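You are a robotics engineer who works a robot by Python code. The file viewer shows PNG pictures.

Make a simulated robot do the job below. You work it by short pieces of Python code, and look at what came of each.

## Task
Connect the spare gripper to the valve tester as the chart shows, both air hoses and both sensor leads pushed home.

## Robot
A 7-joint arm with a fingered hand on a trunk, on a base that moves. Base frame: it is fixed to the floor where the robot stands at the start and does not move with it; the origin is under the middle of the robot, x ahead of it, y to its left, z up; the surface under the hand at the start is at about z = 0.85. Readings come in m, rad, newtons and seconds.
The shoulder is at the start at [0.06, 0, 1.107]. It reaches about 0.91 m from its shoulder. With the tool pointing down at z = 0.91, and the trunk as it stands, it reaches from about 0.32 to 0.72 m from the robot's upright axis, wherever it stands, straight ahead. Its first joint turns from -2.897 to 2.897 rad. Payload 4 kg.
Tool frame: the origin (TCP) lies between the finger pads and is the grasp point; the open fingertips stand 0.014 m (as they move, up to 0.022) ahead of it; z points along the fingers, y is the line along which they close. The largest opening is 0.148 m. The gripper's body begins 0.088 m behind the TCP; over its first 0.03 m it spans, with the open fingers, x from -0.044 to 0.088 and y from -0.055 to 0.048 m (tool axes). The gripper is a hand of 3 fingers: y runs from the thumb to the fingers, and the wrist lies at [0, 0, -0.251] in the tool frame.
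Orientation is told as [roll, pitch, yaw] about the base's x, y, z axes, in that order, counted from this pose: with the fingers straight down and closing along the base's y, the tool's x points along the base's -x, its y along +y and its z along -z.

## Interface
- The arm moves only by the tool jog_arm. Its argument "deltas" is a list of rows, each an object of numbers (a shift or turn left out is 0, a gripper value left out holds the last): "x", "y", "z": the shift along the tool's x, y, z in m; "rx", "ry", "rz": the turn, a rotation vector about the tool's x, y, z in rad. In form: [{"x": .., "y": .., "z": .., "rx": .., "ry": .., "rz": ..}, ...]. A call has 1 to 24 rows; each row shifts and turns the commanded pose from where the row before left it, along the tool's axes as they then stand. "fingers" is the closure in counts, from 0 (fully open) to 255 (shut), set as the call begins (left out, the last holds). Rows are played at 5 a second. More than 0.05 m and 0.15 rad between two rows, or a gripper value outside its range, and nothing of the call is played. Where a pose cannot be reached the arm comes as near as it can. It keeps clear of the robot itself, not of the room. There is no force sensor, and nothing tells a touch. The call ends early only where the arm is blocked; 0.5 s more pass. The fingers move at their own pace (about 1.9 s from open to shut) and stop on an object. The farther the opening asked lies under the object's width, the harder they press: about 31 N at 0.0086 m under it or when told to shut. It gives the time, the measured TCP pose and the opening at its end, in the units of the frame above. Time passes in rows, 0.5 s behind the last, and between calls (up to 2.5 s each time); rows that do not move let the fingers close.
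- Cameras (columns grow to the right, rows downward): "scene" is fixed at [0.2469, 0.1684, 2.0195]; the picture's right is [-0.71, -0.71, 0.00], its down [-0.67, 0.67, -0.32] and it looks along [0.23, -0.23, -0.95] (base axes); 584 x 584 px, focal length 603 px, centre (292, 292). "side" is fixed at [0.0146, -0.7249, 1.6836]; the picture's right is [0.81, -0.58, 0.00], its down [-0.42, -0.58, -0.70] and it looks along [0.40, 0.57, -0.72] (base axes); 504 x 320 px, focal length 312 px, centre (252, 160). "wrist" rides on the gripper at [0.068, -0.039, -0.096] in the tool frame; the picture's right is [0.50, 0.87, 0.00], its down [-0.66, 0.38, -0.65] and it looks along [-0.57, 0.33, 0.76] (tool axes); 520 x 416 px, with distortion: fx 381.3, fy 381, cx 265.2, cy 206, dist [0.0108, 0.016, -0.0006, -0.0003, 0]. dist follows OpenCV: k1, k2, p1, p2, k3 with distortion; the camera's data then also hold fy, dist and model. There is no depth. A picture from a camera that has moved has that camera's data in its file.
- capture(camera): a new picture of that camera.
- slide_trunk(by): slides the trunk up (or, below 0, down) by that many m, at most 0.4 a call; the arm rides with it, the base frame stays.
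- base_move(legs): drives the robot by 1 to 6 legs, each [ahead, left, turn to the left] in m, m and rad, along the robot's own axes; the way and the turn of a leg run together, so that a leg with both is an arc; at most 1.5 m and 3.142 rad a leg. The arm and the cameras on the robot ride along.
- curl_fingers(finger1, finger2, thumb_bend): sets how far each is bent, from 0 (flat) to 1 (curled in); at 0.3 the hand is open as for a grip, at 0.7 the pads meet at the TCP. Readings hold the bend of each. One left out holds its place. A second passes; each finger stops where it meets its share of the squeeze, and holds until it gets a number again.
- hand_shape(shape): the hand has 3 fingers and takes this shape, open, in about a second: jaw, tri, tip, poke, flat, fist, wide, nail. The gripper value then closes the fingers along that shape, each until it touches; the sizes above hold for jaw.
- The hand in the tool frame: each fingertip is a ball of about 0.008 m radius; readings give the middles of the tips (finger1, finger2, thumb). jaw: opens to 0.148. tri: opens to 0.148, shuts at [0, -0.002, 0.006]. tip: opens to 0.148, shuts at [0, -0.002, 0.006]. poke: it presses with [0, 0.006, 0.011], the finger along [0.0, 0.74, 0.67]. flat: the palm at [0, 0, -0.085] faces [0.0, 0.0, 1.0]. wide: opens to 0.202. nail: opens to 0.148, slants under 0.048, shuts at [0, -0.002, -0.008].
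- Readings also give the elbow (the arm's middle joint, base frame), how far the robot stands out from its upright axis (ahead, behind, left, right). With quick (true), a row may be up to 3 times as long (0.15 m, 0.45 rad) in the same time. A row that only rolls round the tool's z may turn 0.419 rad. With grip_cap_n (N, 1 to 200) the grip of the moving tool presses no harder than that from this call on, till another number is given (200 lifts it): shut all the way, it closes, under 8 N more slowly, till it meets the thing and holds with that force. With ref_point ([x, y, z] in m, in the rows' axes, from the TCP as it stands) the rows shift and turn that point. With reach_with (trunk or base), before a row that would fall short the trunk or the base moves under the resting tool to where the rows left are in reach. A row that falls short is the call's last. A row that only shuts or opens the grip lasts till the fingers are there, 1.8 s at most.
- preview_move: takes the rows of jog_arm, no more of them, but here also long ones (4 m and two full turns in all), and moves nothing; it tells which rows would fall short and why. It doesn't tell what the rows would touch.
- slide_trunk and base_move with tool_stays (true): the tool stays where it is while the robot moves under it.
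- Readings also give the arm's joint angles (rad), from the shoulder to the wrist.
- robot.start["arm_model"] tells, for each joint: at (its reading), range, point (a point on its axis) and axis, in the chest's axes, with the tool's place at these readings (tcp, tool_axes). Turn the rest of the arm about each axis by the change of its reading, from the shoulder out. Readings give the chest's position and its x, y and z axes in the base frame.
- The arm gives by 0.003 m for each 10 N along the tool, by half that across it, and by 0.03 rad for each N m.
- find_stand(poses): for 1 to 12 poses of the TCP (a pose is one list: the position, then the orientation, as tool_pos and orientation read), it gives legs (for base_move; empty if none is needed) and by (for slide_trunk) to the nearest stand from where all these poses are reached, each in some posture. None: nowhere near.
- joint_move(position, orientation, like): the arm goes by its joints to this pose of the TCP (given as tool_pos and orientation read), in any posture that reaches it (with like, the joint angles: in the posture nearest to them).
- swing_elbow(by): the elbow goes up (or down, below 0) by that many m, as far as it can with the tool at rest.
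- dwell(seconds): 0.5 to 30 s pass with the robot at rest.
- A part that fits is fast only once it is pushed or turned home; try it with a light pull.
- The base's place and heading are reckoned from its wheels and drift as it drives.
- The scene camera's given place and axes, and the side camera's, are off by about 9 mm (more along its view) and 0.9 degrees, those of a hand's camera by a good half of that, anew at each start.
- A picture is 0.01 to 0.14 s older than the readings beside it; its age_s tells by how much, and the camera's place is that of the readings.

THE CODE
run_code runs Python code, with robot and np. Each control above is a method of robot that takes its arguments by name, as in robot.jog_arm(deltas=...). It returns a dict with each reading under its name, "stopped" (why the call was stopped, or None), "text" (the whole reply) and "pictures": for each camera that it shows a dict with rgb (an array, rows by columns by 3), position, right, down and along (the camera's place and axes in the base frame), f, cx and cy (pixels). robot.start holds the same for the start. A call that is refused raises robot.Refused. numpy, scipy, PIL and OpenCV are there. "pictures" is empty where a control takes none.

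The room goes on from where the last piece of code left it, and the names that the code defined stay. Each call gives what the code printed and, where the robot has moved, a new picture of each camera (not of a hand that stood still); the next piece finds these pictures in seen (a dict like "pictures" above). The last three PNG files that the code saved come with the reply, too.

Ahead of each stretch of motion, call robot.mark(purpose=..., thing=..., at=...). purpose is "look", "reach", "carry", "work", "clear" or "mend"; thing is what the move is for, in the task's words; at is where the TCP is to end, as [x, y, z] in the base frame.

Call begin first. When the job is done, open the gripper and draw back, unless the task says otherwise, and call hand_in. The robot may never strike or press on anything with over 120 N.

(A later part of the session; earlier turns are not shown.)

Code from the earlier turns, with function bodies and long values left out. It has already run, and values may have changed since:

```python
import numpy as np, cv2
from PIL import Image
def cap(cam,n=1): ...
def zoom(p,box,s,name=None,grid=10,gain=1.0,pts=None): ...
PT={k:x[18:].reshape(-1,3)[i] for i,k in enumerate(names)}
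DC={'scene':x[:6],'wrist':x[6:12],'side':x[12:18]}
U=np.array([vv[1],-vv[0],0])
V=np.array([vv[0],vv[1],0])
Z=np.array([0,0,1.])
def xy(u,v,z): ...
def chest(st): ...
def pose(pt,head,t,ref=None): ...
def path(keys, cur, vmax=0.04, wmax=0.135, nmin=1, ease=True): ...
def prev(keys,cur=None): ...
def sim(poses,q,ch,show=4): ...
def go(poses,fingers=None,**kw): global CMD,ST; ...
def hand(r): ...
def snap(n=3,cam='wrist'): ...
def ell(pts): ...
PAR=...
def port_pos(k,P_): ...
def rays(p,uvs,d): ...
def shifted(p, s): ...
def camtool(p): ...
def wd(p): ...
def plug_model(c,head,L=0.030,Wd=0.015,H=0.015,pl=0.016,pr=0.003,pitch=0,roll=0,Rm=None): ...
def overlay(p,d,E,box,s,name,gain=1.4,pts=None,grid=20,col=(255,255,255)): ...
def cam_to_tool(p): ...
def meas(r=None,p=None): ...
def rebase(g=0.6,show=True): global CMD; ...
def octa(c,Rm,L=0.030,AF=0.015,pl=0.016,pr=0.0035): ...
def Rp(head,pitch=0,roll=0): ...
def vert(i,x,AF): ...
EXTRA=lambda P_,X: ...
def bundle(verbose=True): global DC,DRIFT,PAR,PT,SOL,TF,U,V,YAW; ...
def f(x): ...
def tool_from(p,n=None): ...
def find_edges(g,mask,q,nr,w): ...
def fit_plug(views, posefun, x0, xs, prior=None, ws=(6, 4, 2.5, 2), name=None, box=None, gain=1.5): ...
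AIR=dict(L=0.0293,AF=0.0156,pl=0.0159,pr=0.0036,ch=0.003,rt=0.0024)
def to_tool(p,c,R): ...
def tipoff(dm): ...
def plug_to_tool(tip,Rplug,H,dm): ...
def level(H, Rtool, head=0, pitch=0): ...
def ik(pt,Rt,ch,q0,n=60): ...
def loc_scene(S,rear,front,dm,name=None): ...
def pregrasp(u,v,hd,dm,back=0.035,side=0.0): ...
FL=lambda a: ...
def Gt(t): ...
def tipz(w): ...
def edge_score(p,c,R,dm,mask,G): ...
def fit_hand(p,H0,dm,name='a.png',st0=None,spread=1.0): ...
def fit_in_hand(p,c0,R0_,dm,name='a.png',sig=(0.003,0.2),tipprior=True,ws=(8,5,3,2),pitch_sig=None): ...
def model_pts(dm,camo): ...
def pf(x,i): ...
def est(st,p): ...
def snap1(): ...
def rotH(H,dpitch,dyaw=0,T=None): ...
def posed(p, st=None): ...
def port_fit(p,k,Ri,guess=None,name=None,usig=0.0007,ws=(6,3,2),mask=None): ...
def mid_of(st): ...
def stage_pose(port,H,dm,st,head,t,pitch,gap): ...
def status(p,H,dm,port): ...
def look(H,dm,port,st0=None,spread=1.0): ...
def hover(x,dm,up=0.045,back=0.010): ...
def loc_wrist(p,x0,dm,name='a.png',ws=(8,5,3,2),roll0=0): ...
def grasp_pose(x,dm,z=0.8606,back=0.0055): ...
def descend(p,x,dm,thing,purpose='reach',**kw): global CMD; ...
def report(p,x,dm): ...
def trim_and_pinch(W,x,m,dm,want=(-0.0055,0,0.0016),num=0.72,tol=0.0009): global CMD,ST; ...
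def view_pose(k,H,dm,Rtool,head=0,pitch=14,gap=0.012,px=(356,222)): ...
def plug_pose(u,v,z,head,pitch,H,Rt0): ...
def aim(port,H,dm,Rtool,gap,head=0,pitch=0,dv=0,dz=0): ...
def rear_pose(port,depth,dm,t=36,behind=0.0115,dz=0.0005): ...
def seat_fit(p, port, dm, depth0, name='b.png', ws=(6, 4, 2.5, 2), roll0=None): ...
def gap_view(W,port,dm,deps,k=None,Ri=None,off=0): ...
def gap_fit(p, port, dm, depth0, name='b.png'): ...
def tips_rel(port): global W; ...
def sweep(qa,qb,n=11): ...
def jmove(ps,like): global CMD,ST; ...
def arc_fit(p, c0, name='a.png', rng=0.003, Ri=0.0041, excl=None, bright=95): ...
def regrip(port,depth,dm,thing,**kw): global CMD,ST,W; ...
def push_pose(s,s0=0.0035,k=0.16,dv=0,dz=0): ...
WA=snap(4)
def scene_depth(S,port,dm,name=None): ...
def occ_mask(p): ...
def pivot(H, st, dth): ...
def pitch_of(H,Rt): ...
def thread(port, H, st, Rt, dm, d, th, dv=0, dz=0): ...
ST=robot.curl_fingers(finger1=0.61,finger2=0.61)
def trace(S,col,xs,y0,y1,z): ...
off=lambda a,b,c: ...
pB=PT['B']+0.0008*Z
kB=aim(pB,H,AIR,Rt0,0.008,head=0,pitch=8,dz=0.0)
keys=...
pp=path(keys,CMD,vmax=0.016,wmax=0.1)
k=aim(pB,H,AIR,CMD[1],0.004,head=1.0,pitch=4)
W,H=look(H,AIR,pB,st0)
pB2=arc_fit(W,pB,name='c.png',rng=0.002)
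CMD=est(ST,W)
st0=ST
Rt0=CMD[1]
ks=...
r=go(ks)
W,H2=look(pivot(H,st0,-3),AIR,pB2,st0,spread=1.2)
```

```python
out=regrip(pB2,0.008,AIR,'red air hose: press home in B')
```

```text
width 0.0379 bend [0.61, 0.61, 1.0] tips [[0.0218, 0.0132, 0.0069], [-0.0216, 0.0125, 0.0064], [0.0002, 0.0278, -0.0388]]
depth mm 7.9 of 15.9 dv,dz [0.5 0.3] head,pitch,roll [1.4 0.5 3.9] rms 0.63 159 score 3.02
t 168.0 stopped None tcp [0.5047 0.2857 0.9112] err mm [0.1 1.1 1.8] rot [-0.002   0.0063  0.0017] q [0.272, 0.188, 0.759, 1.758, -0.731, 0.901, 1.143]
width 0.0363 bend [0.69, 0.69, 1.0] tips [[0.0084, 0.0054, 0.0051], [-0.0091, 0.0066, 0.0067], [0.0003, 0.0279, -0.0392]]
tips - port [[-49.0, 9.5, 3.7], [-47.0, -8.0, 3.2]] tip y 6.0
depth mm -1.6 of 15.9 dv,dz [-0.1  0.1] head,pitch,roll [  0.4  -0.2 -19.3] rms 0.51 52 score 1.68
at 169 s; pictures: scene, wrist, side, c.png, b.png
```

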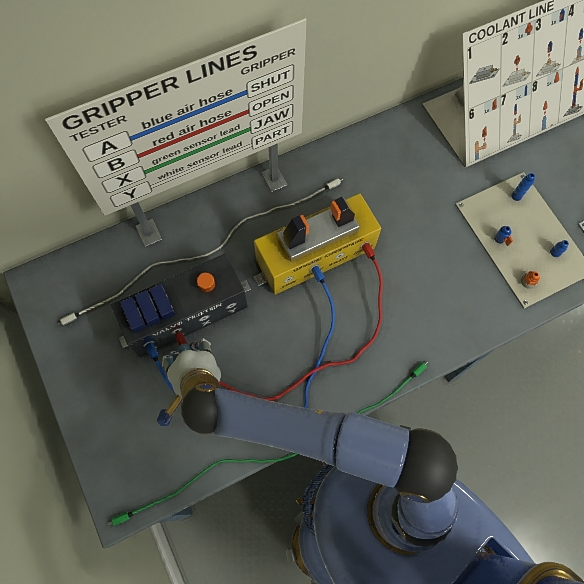

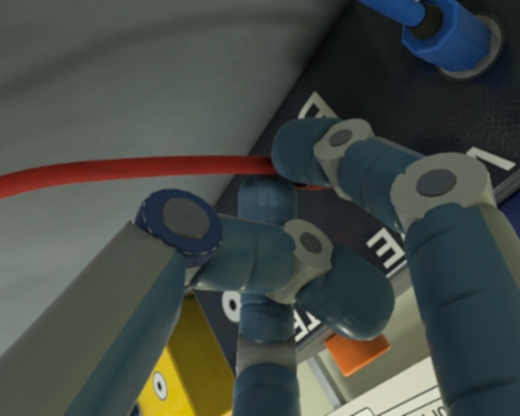

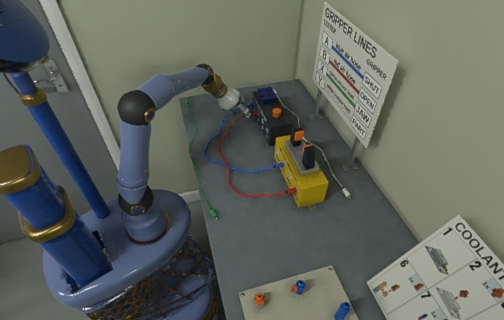

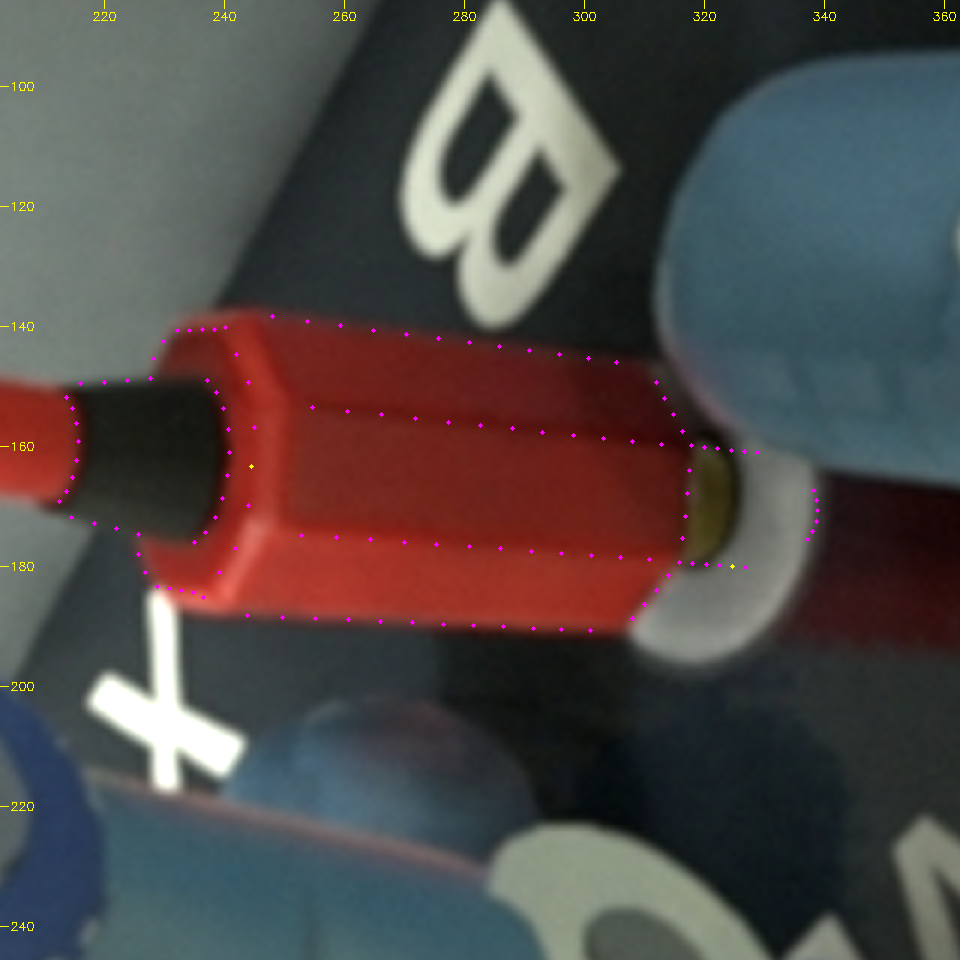

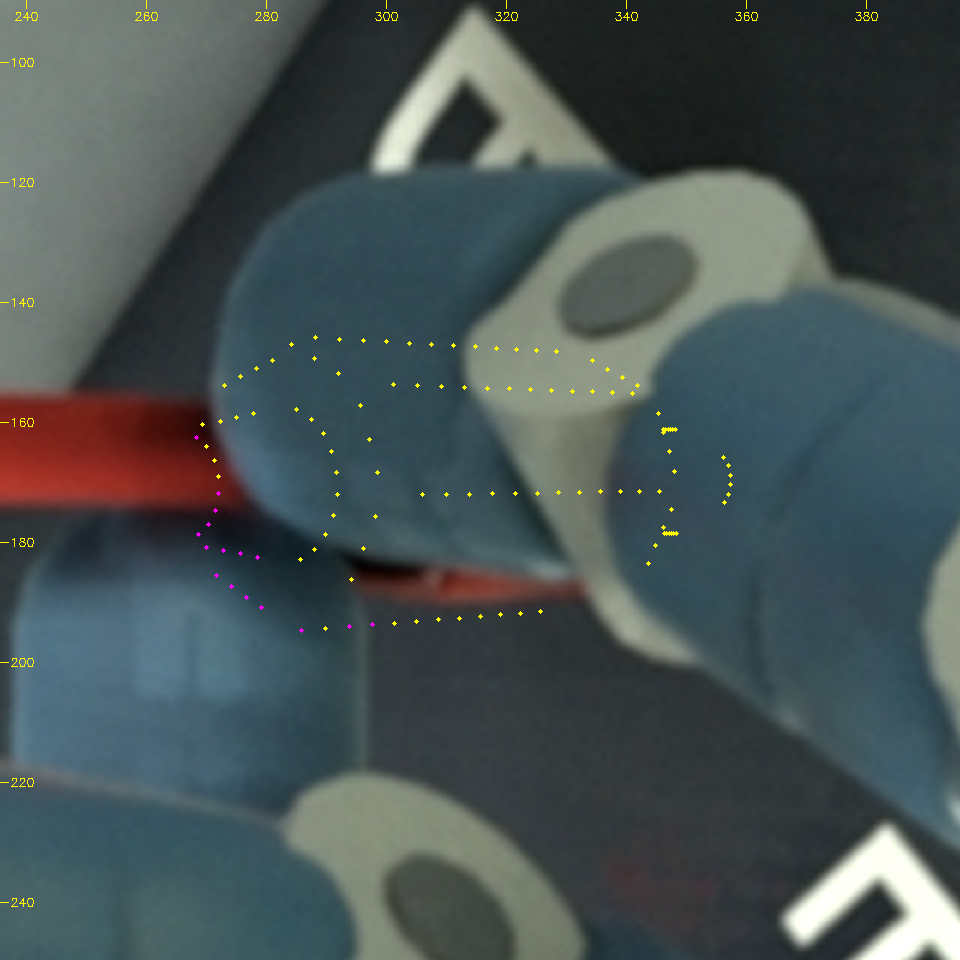

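```python
W=snap1(); CMD=est(ST,W); N0=(CMD[0]-0.0026*Z-0.0009*V,CMD[1])
ks=[push_pose(s*1e-3,k=0.13,dv=-0.00004*s) for s in (1.5,5,9,12,15,18,20.5,22.5)]
robot.mark(purpose='work',thing='red air hose: press home in B',at=FL(ks[-1][0]))
r=go(ks); hand(r); m=tips_rel(pB2)
zoom(W,(200,80,420,260),4.5,'a.png',20,1.5)
```

```text
t 171.0 stopped None tcp [0.5172 0.2844 0.9123] err mm [-10.5   0.5   1.5] rot [ 0.0035  0.0017 -0.0027] q [0.267, 0.229, 0.745, 1.712, -0.742, 0.909, 1.126]
t: 171.0
tool_pos: [0.5813, 0.1021, 0.9123]
orientation: [0.621, 0.002, -1.901]
gripper_width: 0.0388
shape: fingers
bend: [0.71, 0.71, 1.0]
fingertips: [[0.008, -0.0033, 0.004], [-0.008, -0.0027, 0.004], [0.0003, 0.0279, -0.0392]]
joint angles: [0.267, 0.229, 0.745, 1.712, -0.742, 0.909, 1.126]
elbow: [0.1661, -0.0037, 1.1787]
joints allow a turn about the tool's z of: [1.92, -4.363]
trunk travel left (down, up): [-0.292, 0.298]
robot x, y, heading: [0.0013, 0.0012, 0.001]
stands out: [0.603, 0.285, 0.312, 0.261]
chest position: [-0.0021, 0.0006, 0.8563]
chest axes: [[1.0, 0.0004, 0.002], [-0.0004, 1.0, -0.0007], [-0.002, 0.0007, 1.0]]
width 0.0388 bend [0.71, 0.71, 1.0] tips [[0.008, -0.0033, 0.004], [-0.008, -0.0027, 0.004], [0.0003, 0.0279, -0.0392]]
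tips - port [[-44.7, 8.1, 0.6], [-44.2, -7.9, 0.9]] tip y -3.0
at 171 s; pictures: scene, wrist, side, a.png
```

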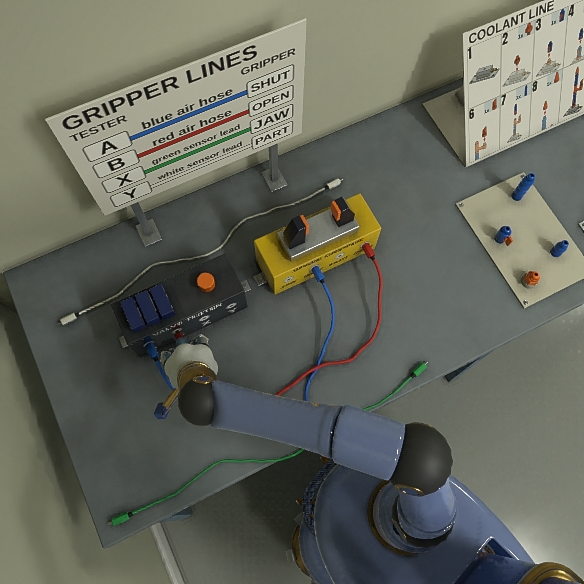

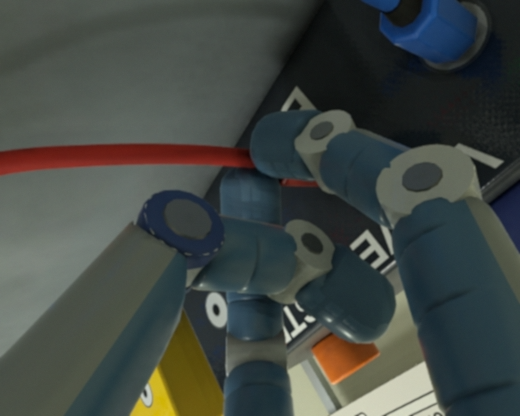

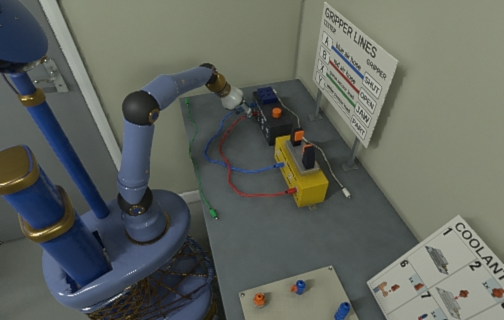

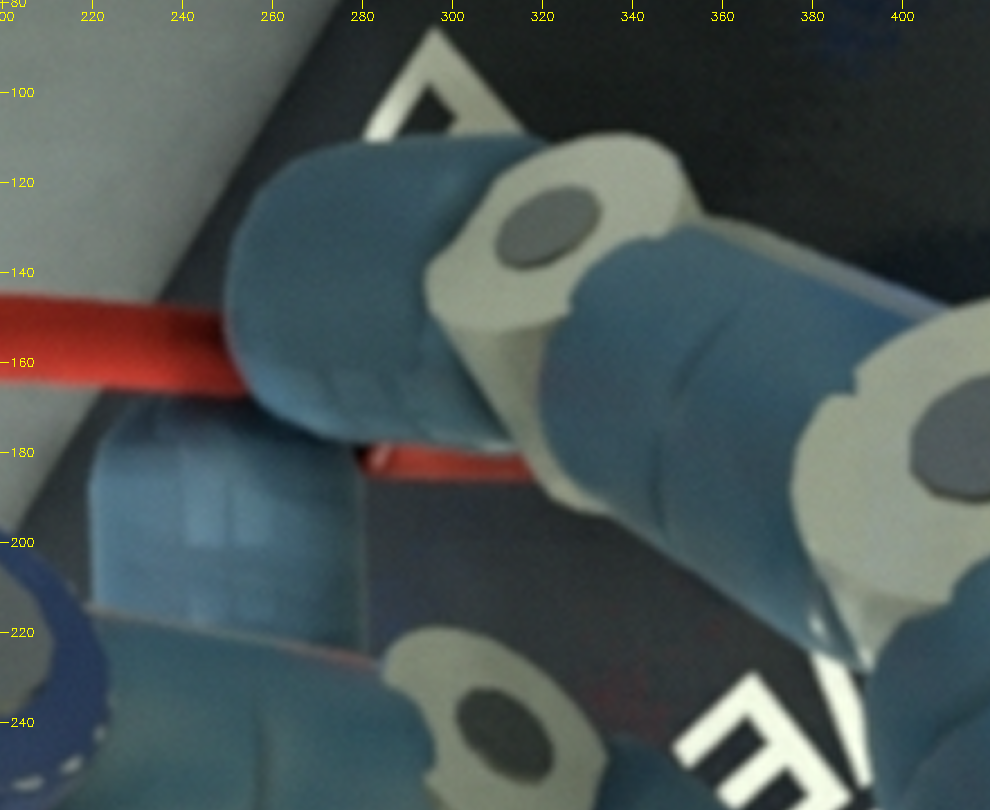

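```python
CMD=ks[-1]
def pp_(s,z,v=0): return (N0[0]+(s*U+z*Z+v*V)*1e-3,N0[1])
robot.mark(purpose='work',thing='red air hose: press home in B',at=FL(pp_(22,4)[0]))
ks=[pp_(18,2.8,-0.7),pp_(16,3.4,-0.7),pp_(18,4.0,-0.7),pp_(20.5,4.4,-0.7)]
r=go(ks); CMD=ks[-1]; hand(r); m=tips_rel(pB2)
zoom(W,(200,80,420,260),4.5,'a.png',20,1.5)
```

```text
t 172.3 stopped None tcp [0.519  0.2848 0.9135] err mm [-6.6  0.7  0.8] rot [ 0.0005 -0.0003 -0.0037] q [0.267, 0.225, 0.744, 1.709, -0.74, 0.911, 1.122]
width 0.0383 bend [0.71, 0.71, 1.0] tips [[0.0082, -0.002, 0.0047], [-0.0081, -0.0001, 0.0053], [0.0003, 0.0279, -0.0392]]
tips - port [[-40.8, 8.0, 2.8], [-38.9, -8.3, 3.4]] tip y -1.1
at 172 s; pictures: scene, wrist, side, a.png
```

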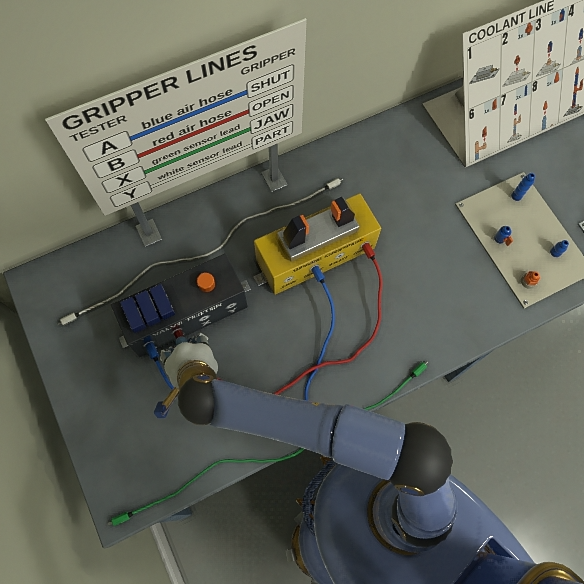

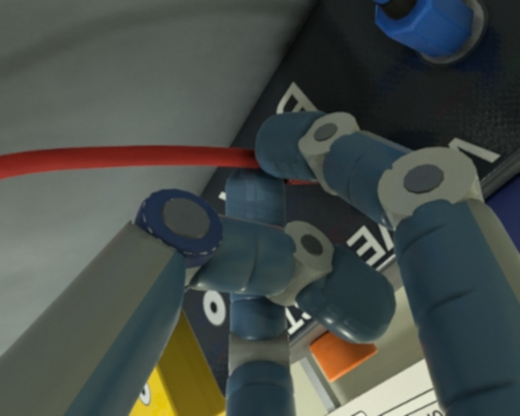

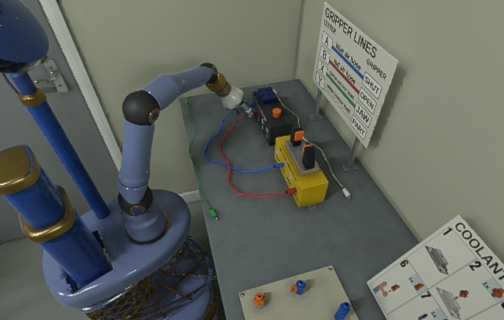

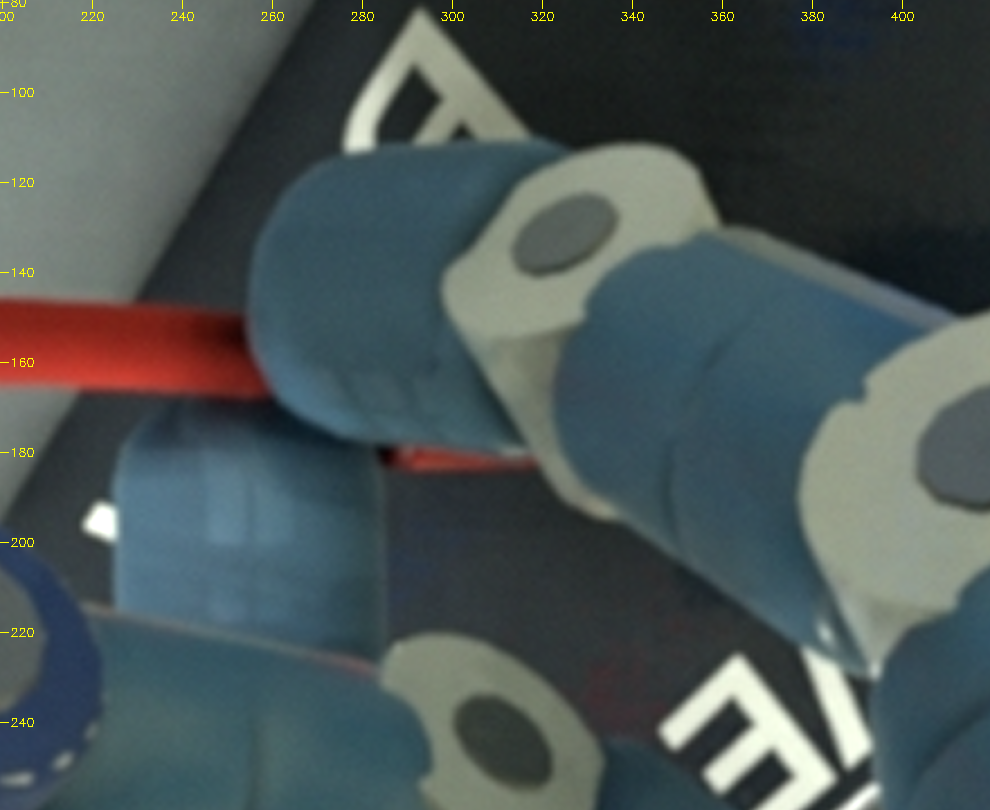

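```python
ks=[pp_(22.5,4.5,-0.7),pp_(24.3,4.5,-0.7),pp_(25.3,4.5,-0.7)]
r=go(ks); CMD=ks[-1]; hand(r); m=tips_rel(pB2)
zoom(W,(200,80,420,260),4.5,'a.png',20,1.5)
```

```text
t 173.2 stopped None tcp [0.5215 0.2859 0.914 ] err mm [-8.9  1.8  1.2] rot [ 0.0035  0.0017 -0.0047] q [0.265, 0.236, 0.74, 1.695, -0.74, 0.916, 1.115]
width 0.0386 bend [0.71, 0.71, 1.0] tips [[0.0088, -0.0024, 0.0047], [-0.0078, -0.0017, 0.0055], [0.0003, 0.0279, -0.0392]]
tips - port [[-39.3, 9.9, 3.0], [-38.3, -6.7, 2.8]] tip y -2.0
at 173 s; pictures: scene, wrist, side, a.png
```

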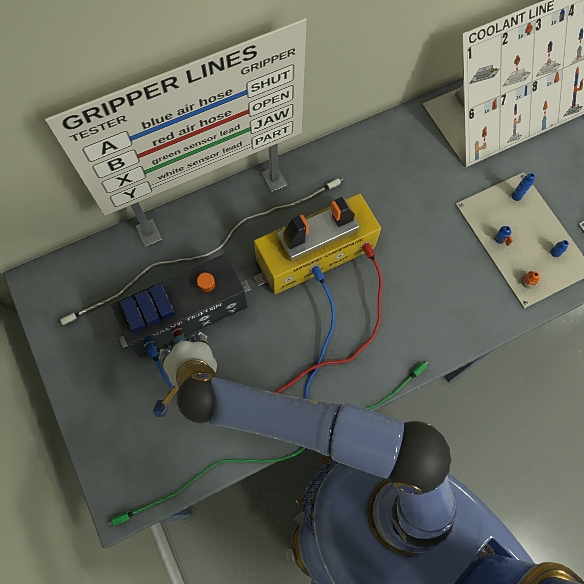

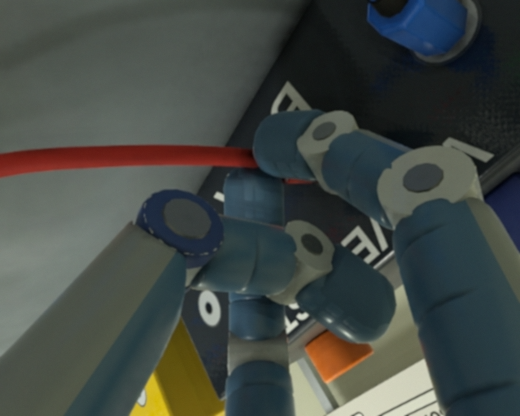

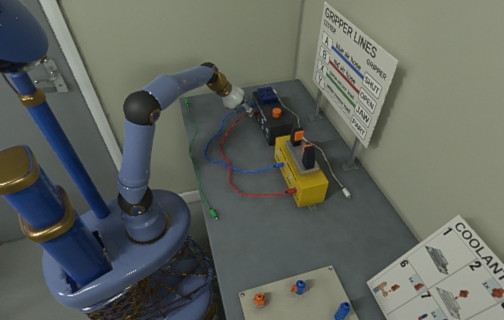

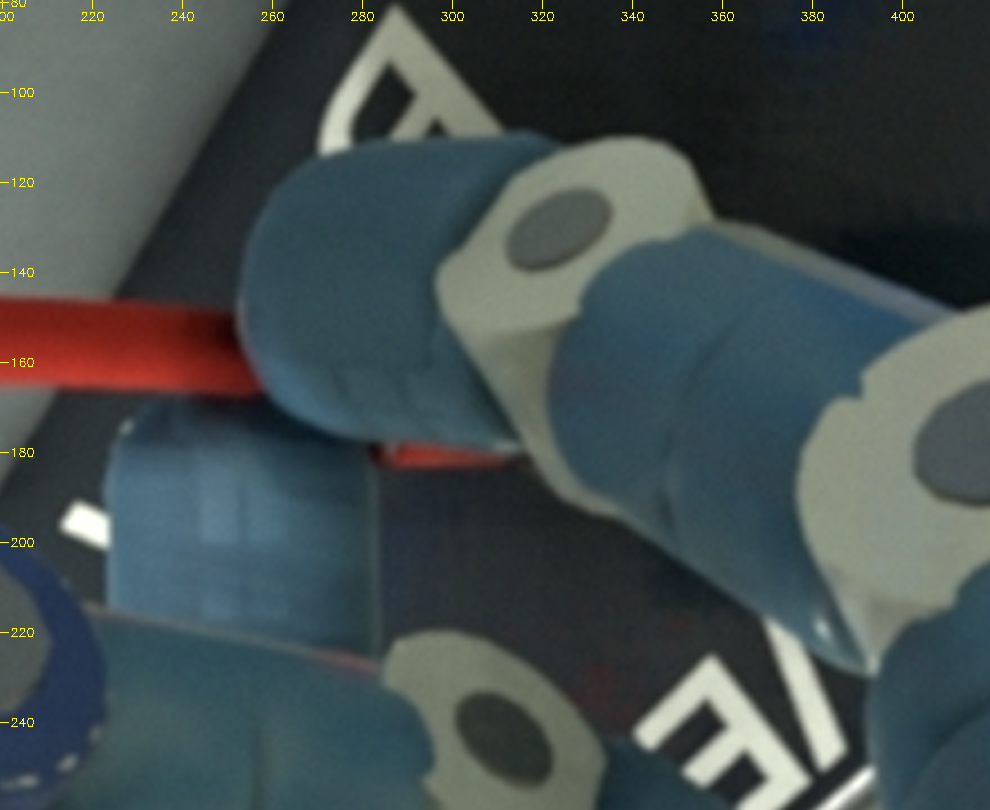

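```python
robot.mark(purpose='work',thing='red air hose: light pull at B',at=FL(pp_(3,0.5)[0]))
r=go([pp_(19,3.4,-0.5),pp_(13,2.2,-0.3),pp_(8,1.3),pp_(4.5,0.9),pp_(3,0.7)]); hand(r); m=tips_rel(pB2)
ST=robot.curl_fingers(finger1=0.61,finger2=0.61); W=snap(3); xg=gap_fit(W,pB2,AIR,0.0148); WB=W
Image.fromarray(np.hstack([zoom(WA,(330,155,390,205),11,None,10,1.8),zoom(WB,(330,155,390,205),11,None,10,1.8)])).save('a.png')
S=cap('scene',5); zoom(S,(100,495,150,540),18,'c.png',10,1.4)
```

```text
t 174.6 stopped None tcp [0.51   0.2847 0.9078] err mm [ 1.8 -0.1 -1.2] rot [ 0.0035 -0.0063 -0.0067] q [0.258, 0.194, 0.738, 1.759, -0.744, 0.887, 1.155]
width 0.0351 bend [0.7, 0.68, 1.0] tips [[0.0071, 0.0054, 0.0055], [-0.0104, 0.0051, 0.0058], [0.0003, 0.0279, -0.0392]]
tips - port [[-44.1, 6.4, 0.3], [-44.2, -11.1, -0.2]] tip y 5.2
depth mm 13.6 of 15.9 dv,dz [-0.4 -0.3] head,pitch,roll [ 0.4  1.8 42.9] rms 0.58 109 score 3.01
GAP mm 2.6 +- 0.4 dv,dz [ 0.3 -0.3] head,pitch [1.2 1.6] ring pts 14 rms 0.64
at 176 s; pictures: scene, wrist, side, b.png, a.png, c.png
```

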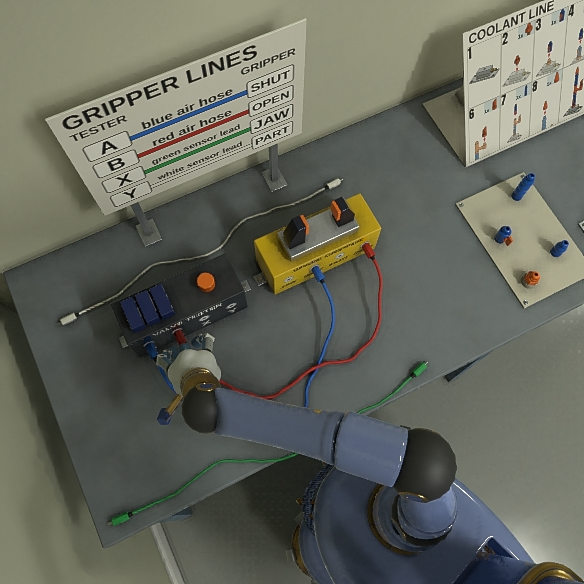

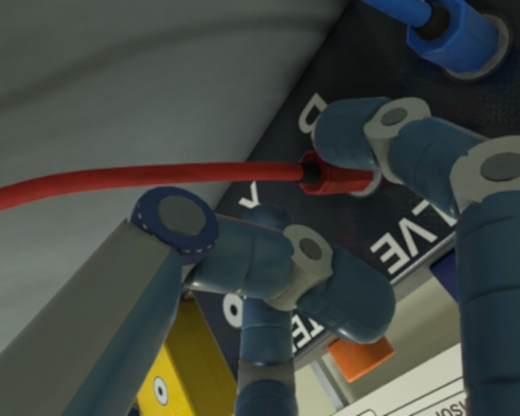

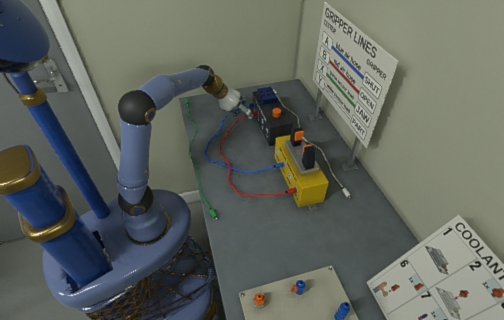

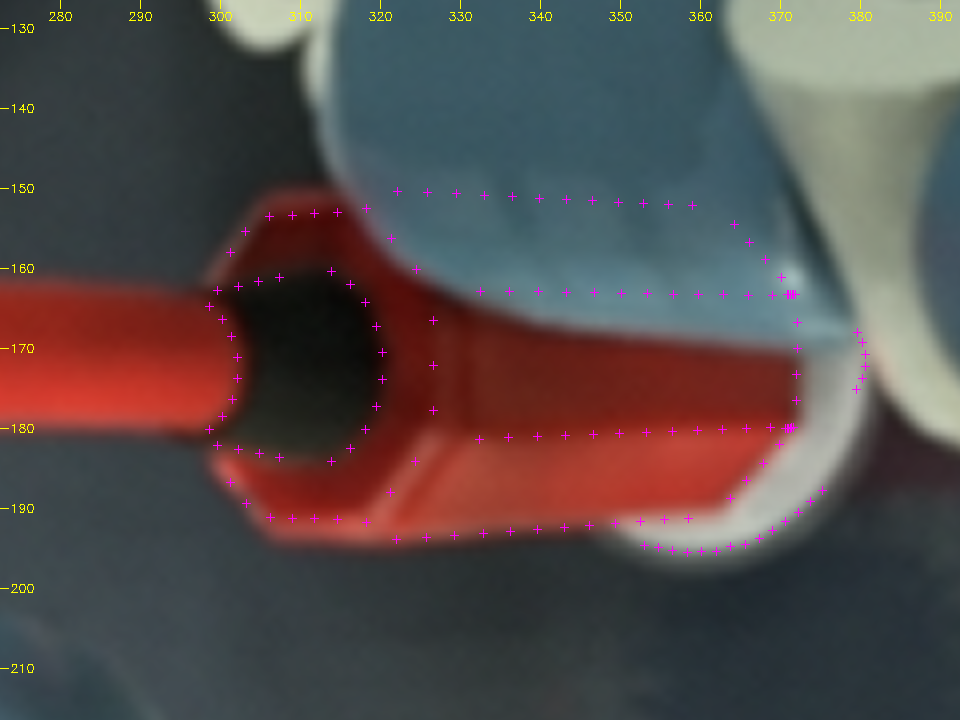

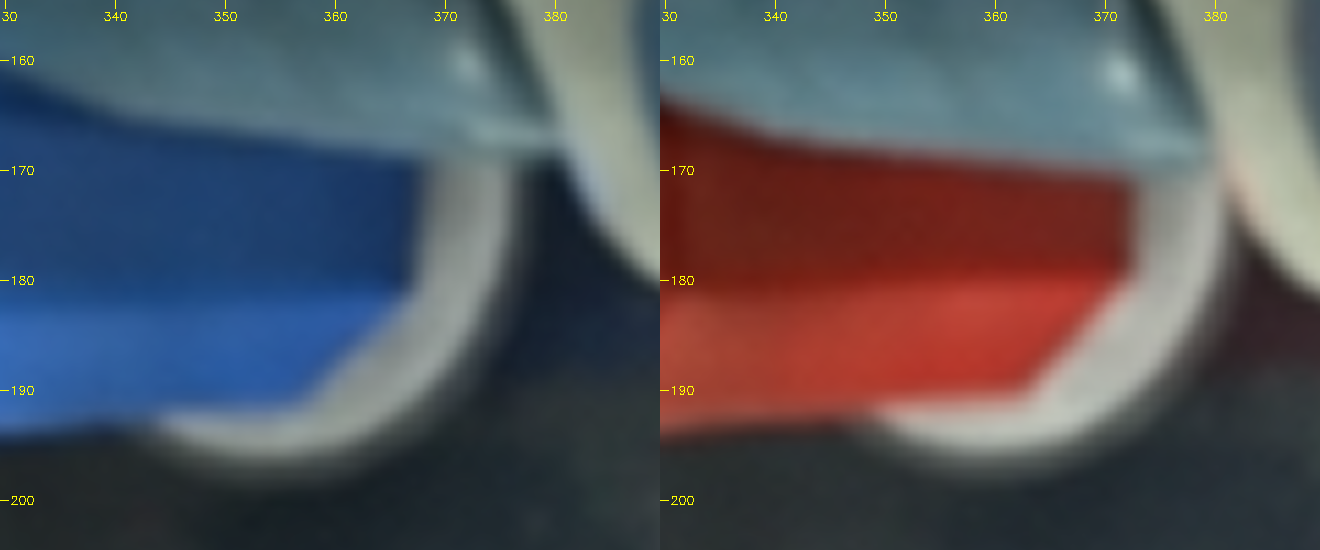

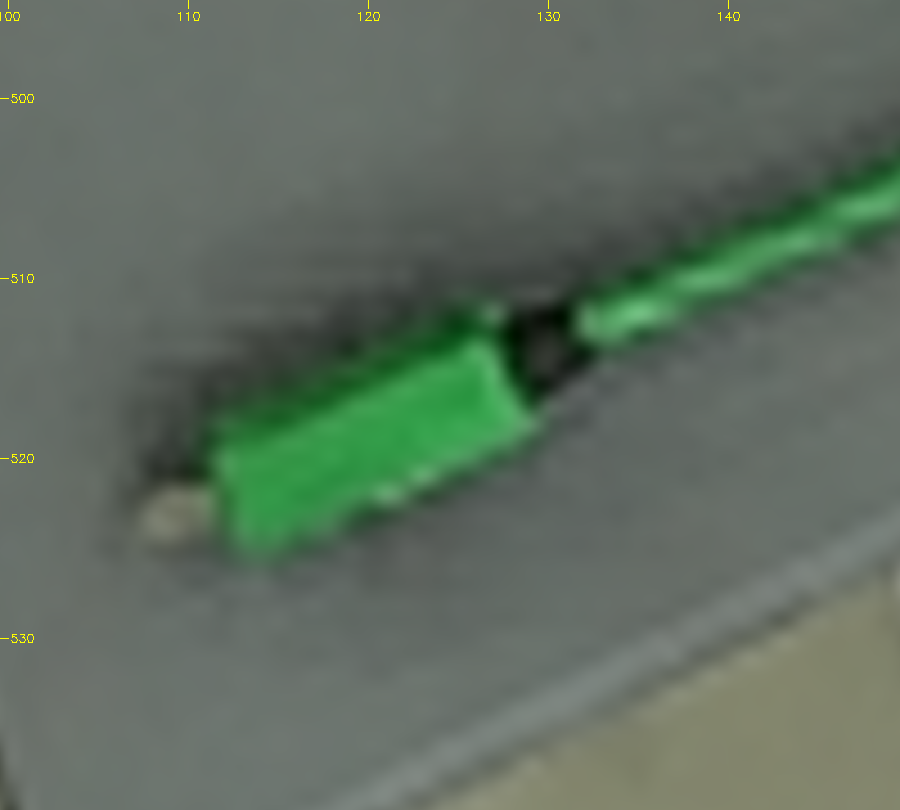

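```python
SEN=dict(AIR); SEN.update(L=0.031,AF=0.013,pl=0.0105,pr=0.0025,ch=0.002,rt=0.0017,br=0.0038,cr=0.002,b2=0.0023,AFr=0.0112)
def dims_scene(S,rear,front,dm0,name):
    x0=loc_scene(S,rear,front,dm0)
    def pf(x,i):
        dm=dict(dm0); dm.update(L=x[3],AF=x[4],AFr=x[4]-0.0019,pl=x[5]); return xy(x[0],x[1],PAR['zt']+x[4]/2),Rp(x[2]),dm
    x,sd,rms,n=fit_plug([(S,S,DC['scene'],None)],pf,list(x0)+[dm0['L'],dm0['AF'],dm0['pl']],[1e-3,1e-3,1,1e-3,1e-3,1e-3],ws=(1.5,1.2,1.2),name=name,box=18); print(x,sd,rms); return x
xgl=dims_scene(S,(128,514.5),(112,522),SEN,'a.png')
zoom(S,(400,350,440,390),20,'c.png',10,1.3)
xgr=dims_scene(S,(413.5,374),(426,365),SEN,'b.png')
```

```text
picked [0.2956 0.516 ] 88.2 fit [ 0.2952  0.5151 86.2961] sd [0.0002 0.0002 0.7338] 0.5154927254124253 94
code52:34: RuntimeWarning: invalid value encountered in sqrt
  a=ang+sg*(np.pi/2-0.04+min(0.5,(br-dm['b2'])/bl*rv/np.sqrt(1-rv*rv))*-1); e=np.array([0,np.cos(a),np.sin(a)]); A_=-ex*(L/2+b0)+e*br; B_=-ex*(L/2+bl)+e*dm['b2']
[    0.2951     0.5148    86.2136     0.0298     0.013  -1675.1643] [0.0002 0.0002 1.1145 0.0005 0.0005 0.    ] 0.38826756164493414
picked [ 0.2904 -0.1129] -81.7 fit [  0.2898  -0.1121 -76.1925] sd [0.0003 0.0003 0.9766] 0.9096553404055887 96
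[  0.2943  -0.1266 -75.8693   0.0314  -0.0846   0.332 ] [0.0003 0.0007 0.2054 0.0012 0.0018 0.002 ] 0.5252951328479828
at 176 s; pictures: a.png, c.png, b.png
```

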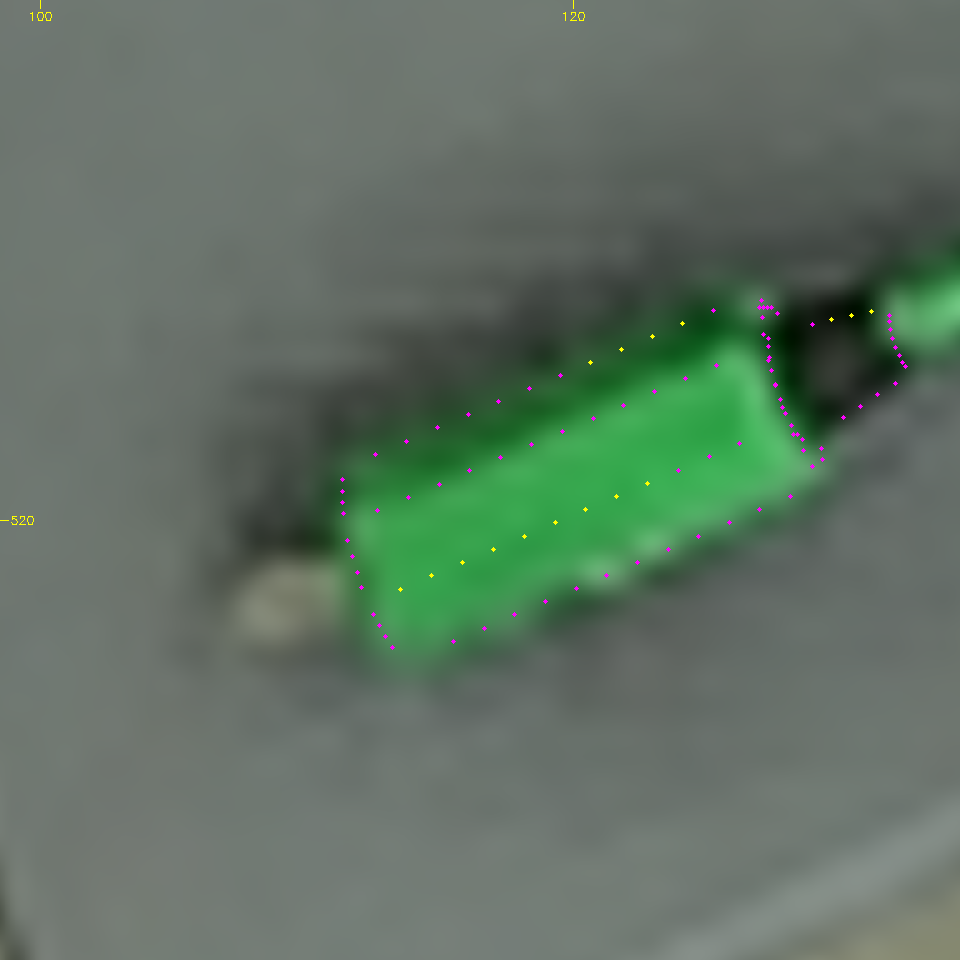

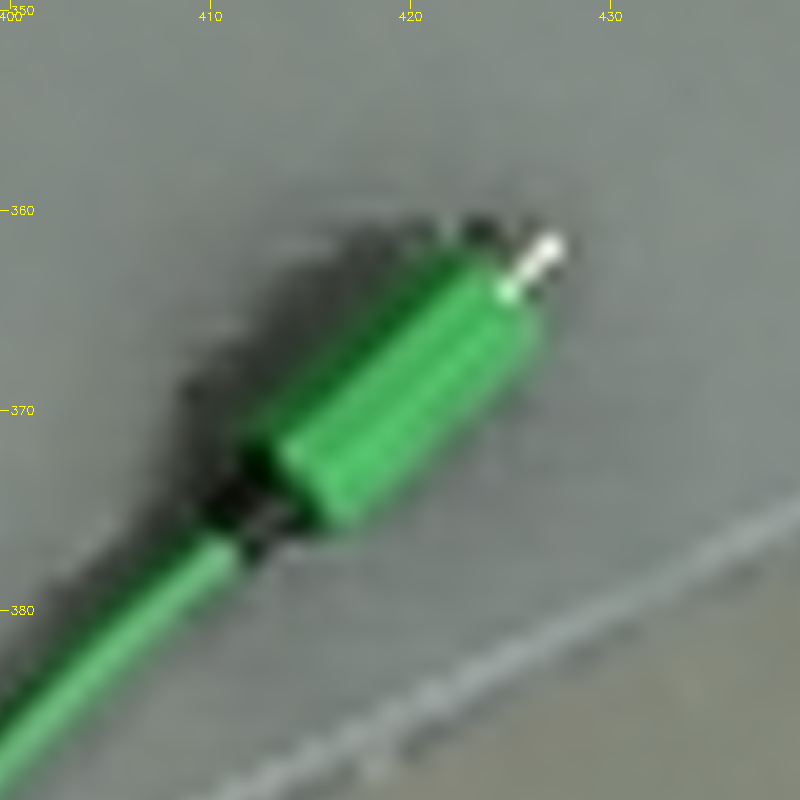

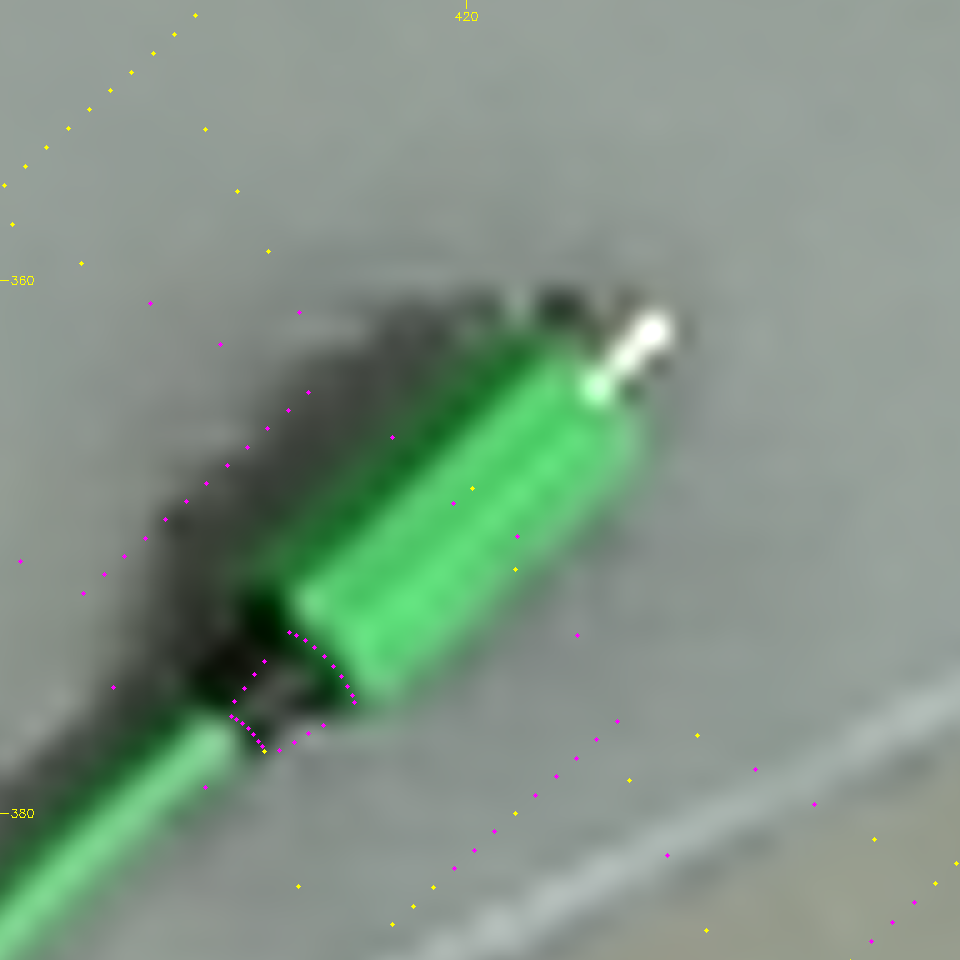

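```python
SEN.update(L=0.0296,AF=0.013,pl=0.010)
xg0=loc_scene(S,(128,514.5),(112,522),SEN)
W=snap1(); CMD=est(ST,W); ch=chest(ST)
hv=hover(xg0,SEN,up=0.04,back=0.004)
k1=(CMD[0]+0.035*Z-0.008*U,CMD[1]); k2=pose(xy(0.46,0.34,0.97),20,30); k3=pose(xy(0.33,0.485,0.935),74,23)
pp=path([k1,k2,k3,hv],CMD,vmax=0.04); print(len(pp),prev(pp)[:30]); q=sim(pp,ST['joint angles'],ch,3); g=grasp_pose(xg0,SEN); q=sim([g],q,ch)
pp2=path([pose(xy(0.35,0.49,0.90),70,34),pose(xy(0.45,0.40,0.945),35,42),pose(xy(0.50,0.25,0.93),5,36),pose(xy(0.535,0.227,0.905),0,22)],g); q=sim(pp2,q,ch,3)
```

```text
picked [0.2956 0.516 ] 88.2 fit [ 0.2952  0.5147 86.1941] sd [0.0002 0.0002 0.7727] 0.4300802110212161 100
13 every row is in reach
fingerti
0 [ 0.27  0.16  0.75  1.72 -0.69  0.94  1.1 ] d 0.487 elbow [0.14 0.05 1.18] err 0.0000
3 [ 0.33  0.11  0.86  1.61 -0.38  1.01  0.61] d 0.511 elbow [0.12 0.05 1.19] err 0.0000
6 [ 0.29  0.17  0.97  1.57 -0.28  1.02  0.27] d 0.518 elbow [0.13 0.05 1.18] err 0.0000
9 [ 0.19  0.34  1.07  1.5  -0.31  1.07  0.01] d 0.533 elbow [0.18 0.07 1.17] err 0.0000
12 [ 0.12  0.45  1.12  1.53 -0.35  1.04 -0.16] d 0.526 elbow [0.21 0.09 1.15] err 0.0000
0 [ 0.09  0.48  1.09  1.62 -0.39  0.93 -0.13] d 0.509 elbow [0.22 0.09 1.15] err 0.0000
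0 [ 0.13  0.45  1.09  1.64 -0.37  0.88 -0.11] d 0.504 elbow [0.21 0.08 1.15] err 0.0000
3 [ 0.32  0.25  1.07  1.76 -0.28  0.65  0.08] d 0.477 elbow [0.16 0.05 1.18] err 0.0001
6 [ 0.32  0.1   0.9   1.8  -0.39  0.6   0.45] d 0.468 elbow [0.11 0.05 1.19] err 0.0000
9 [ 0.41 -0.01  0.78  1.87 -0.4   0.7   0.68] d 0.451 elbow [0.08 0.04 1.19] err 0.0000
12 [ 0.43  0.2   0.74  1.66 -0.44  1.    0.76] d 0.500 elbow [0.15 0.03 1.18] err 0.0000
13 [ 0.42  0.26  0.73  1.6  -0.44  1.06  0.76] d 0.513 elbow [0.17 0.03 1.17] err 0.0000
at 176 s; pictures: scene, wrist, side
```

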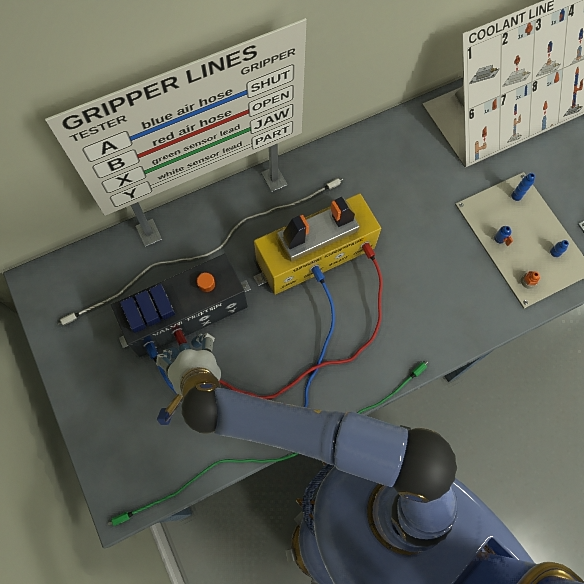

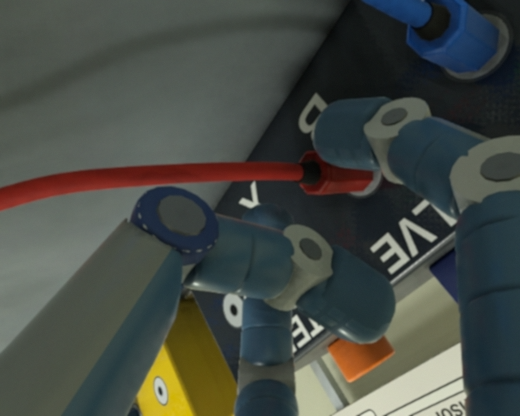

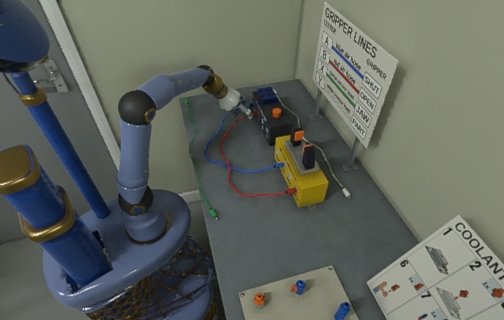

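```python
robot.mark(purpose='reach',thing='green sensor lead (left plug)',at=FL(hv[0]))
r=go(pp); hand(r)
W=snap(3); x=loc_wrist(W,xg0,SEN); Wg1=W
zoom(W,(220,70,360,170),8,'b.png',10,1.5)
```

```text
t 178.8 stopped None tcp [0.2934 0.4939 0.9034] err mm [-0.4 -0.4  0.8] rot [-0.0012 -0.0039  0.0053] q [0.127, 0.461, 1.147, 1.539, -0.367, 1.035, -0.155]
width 0.0363 bend [0.61, 0.61, 1.0] tips [[0.0213, 0.0128, 0.0058], [-0.0222, 0.0124, 0.0058], [0.0001, 0.0276, -0.0372]]
plug [ 0.2956  0.5165 87.726  -1.6396  1.5246] rms 1.00 112
at 179 s; pictures: scene, wrist, side, a.png, b.png
```

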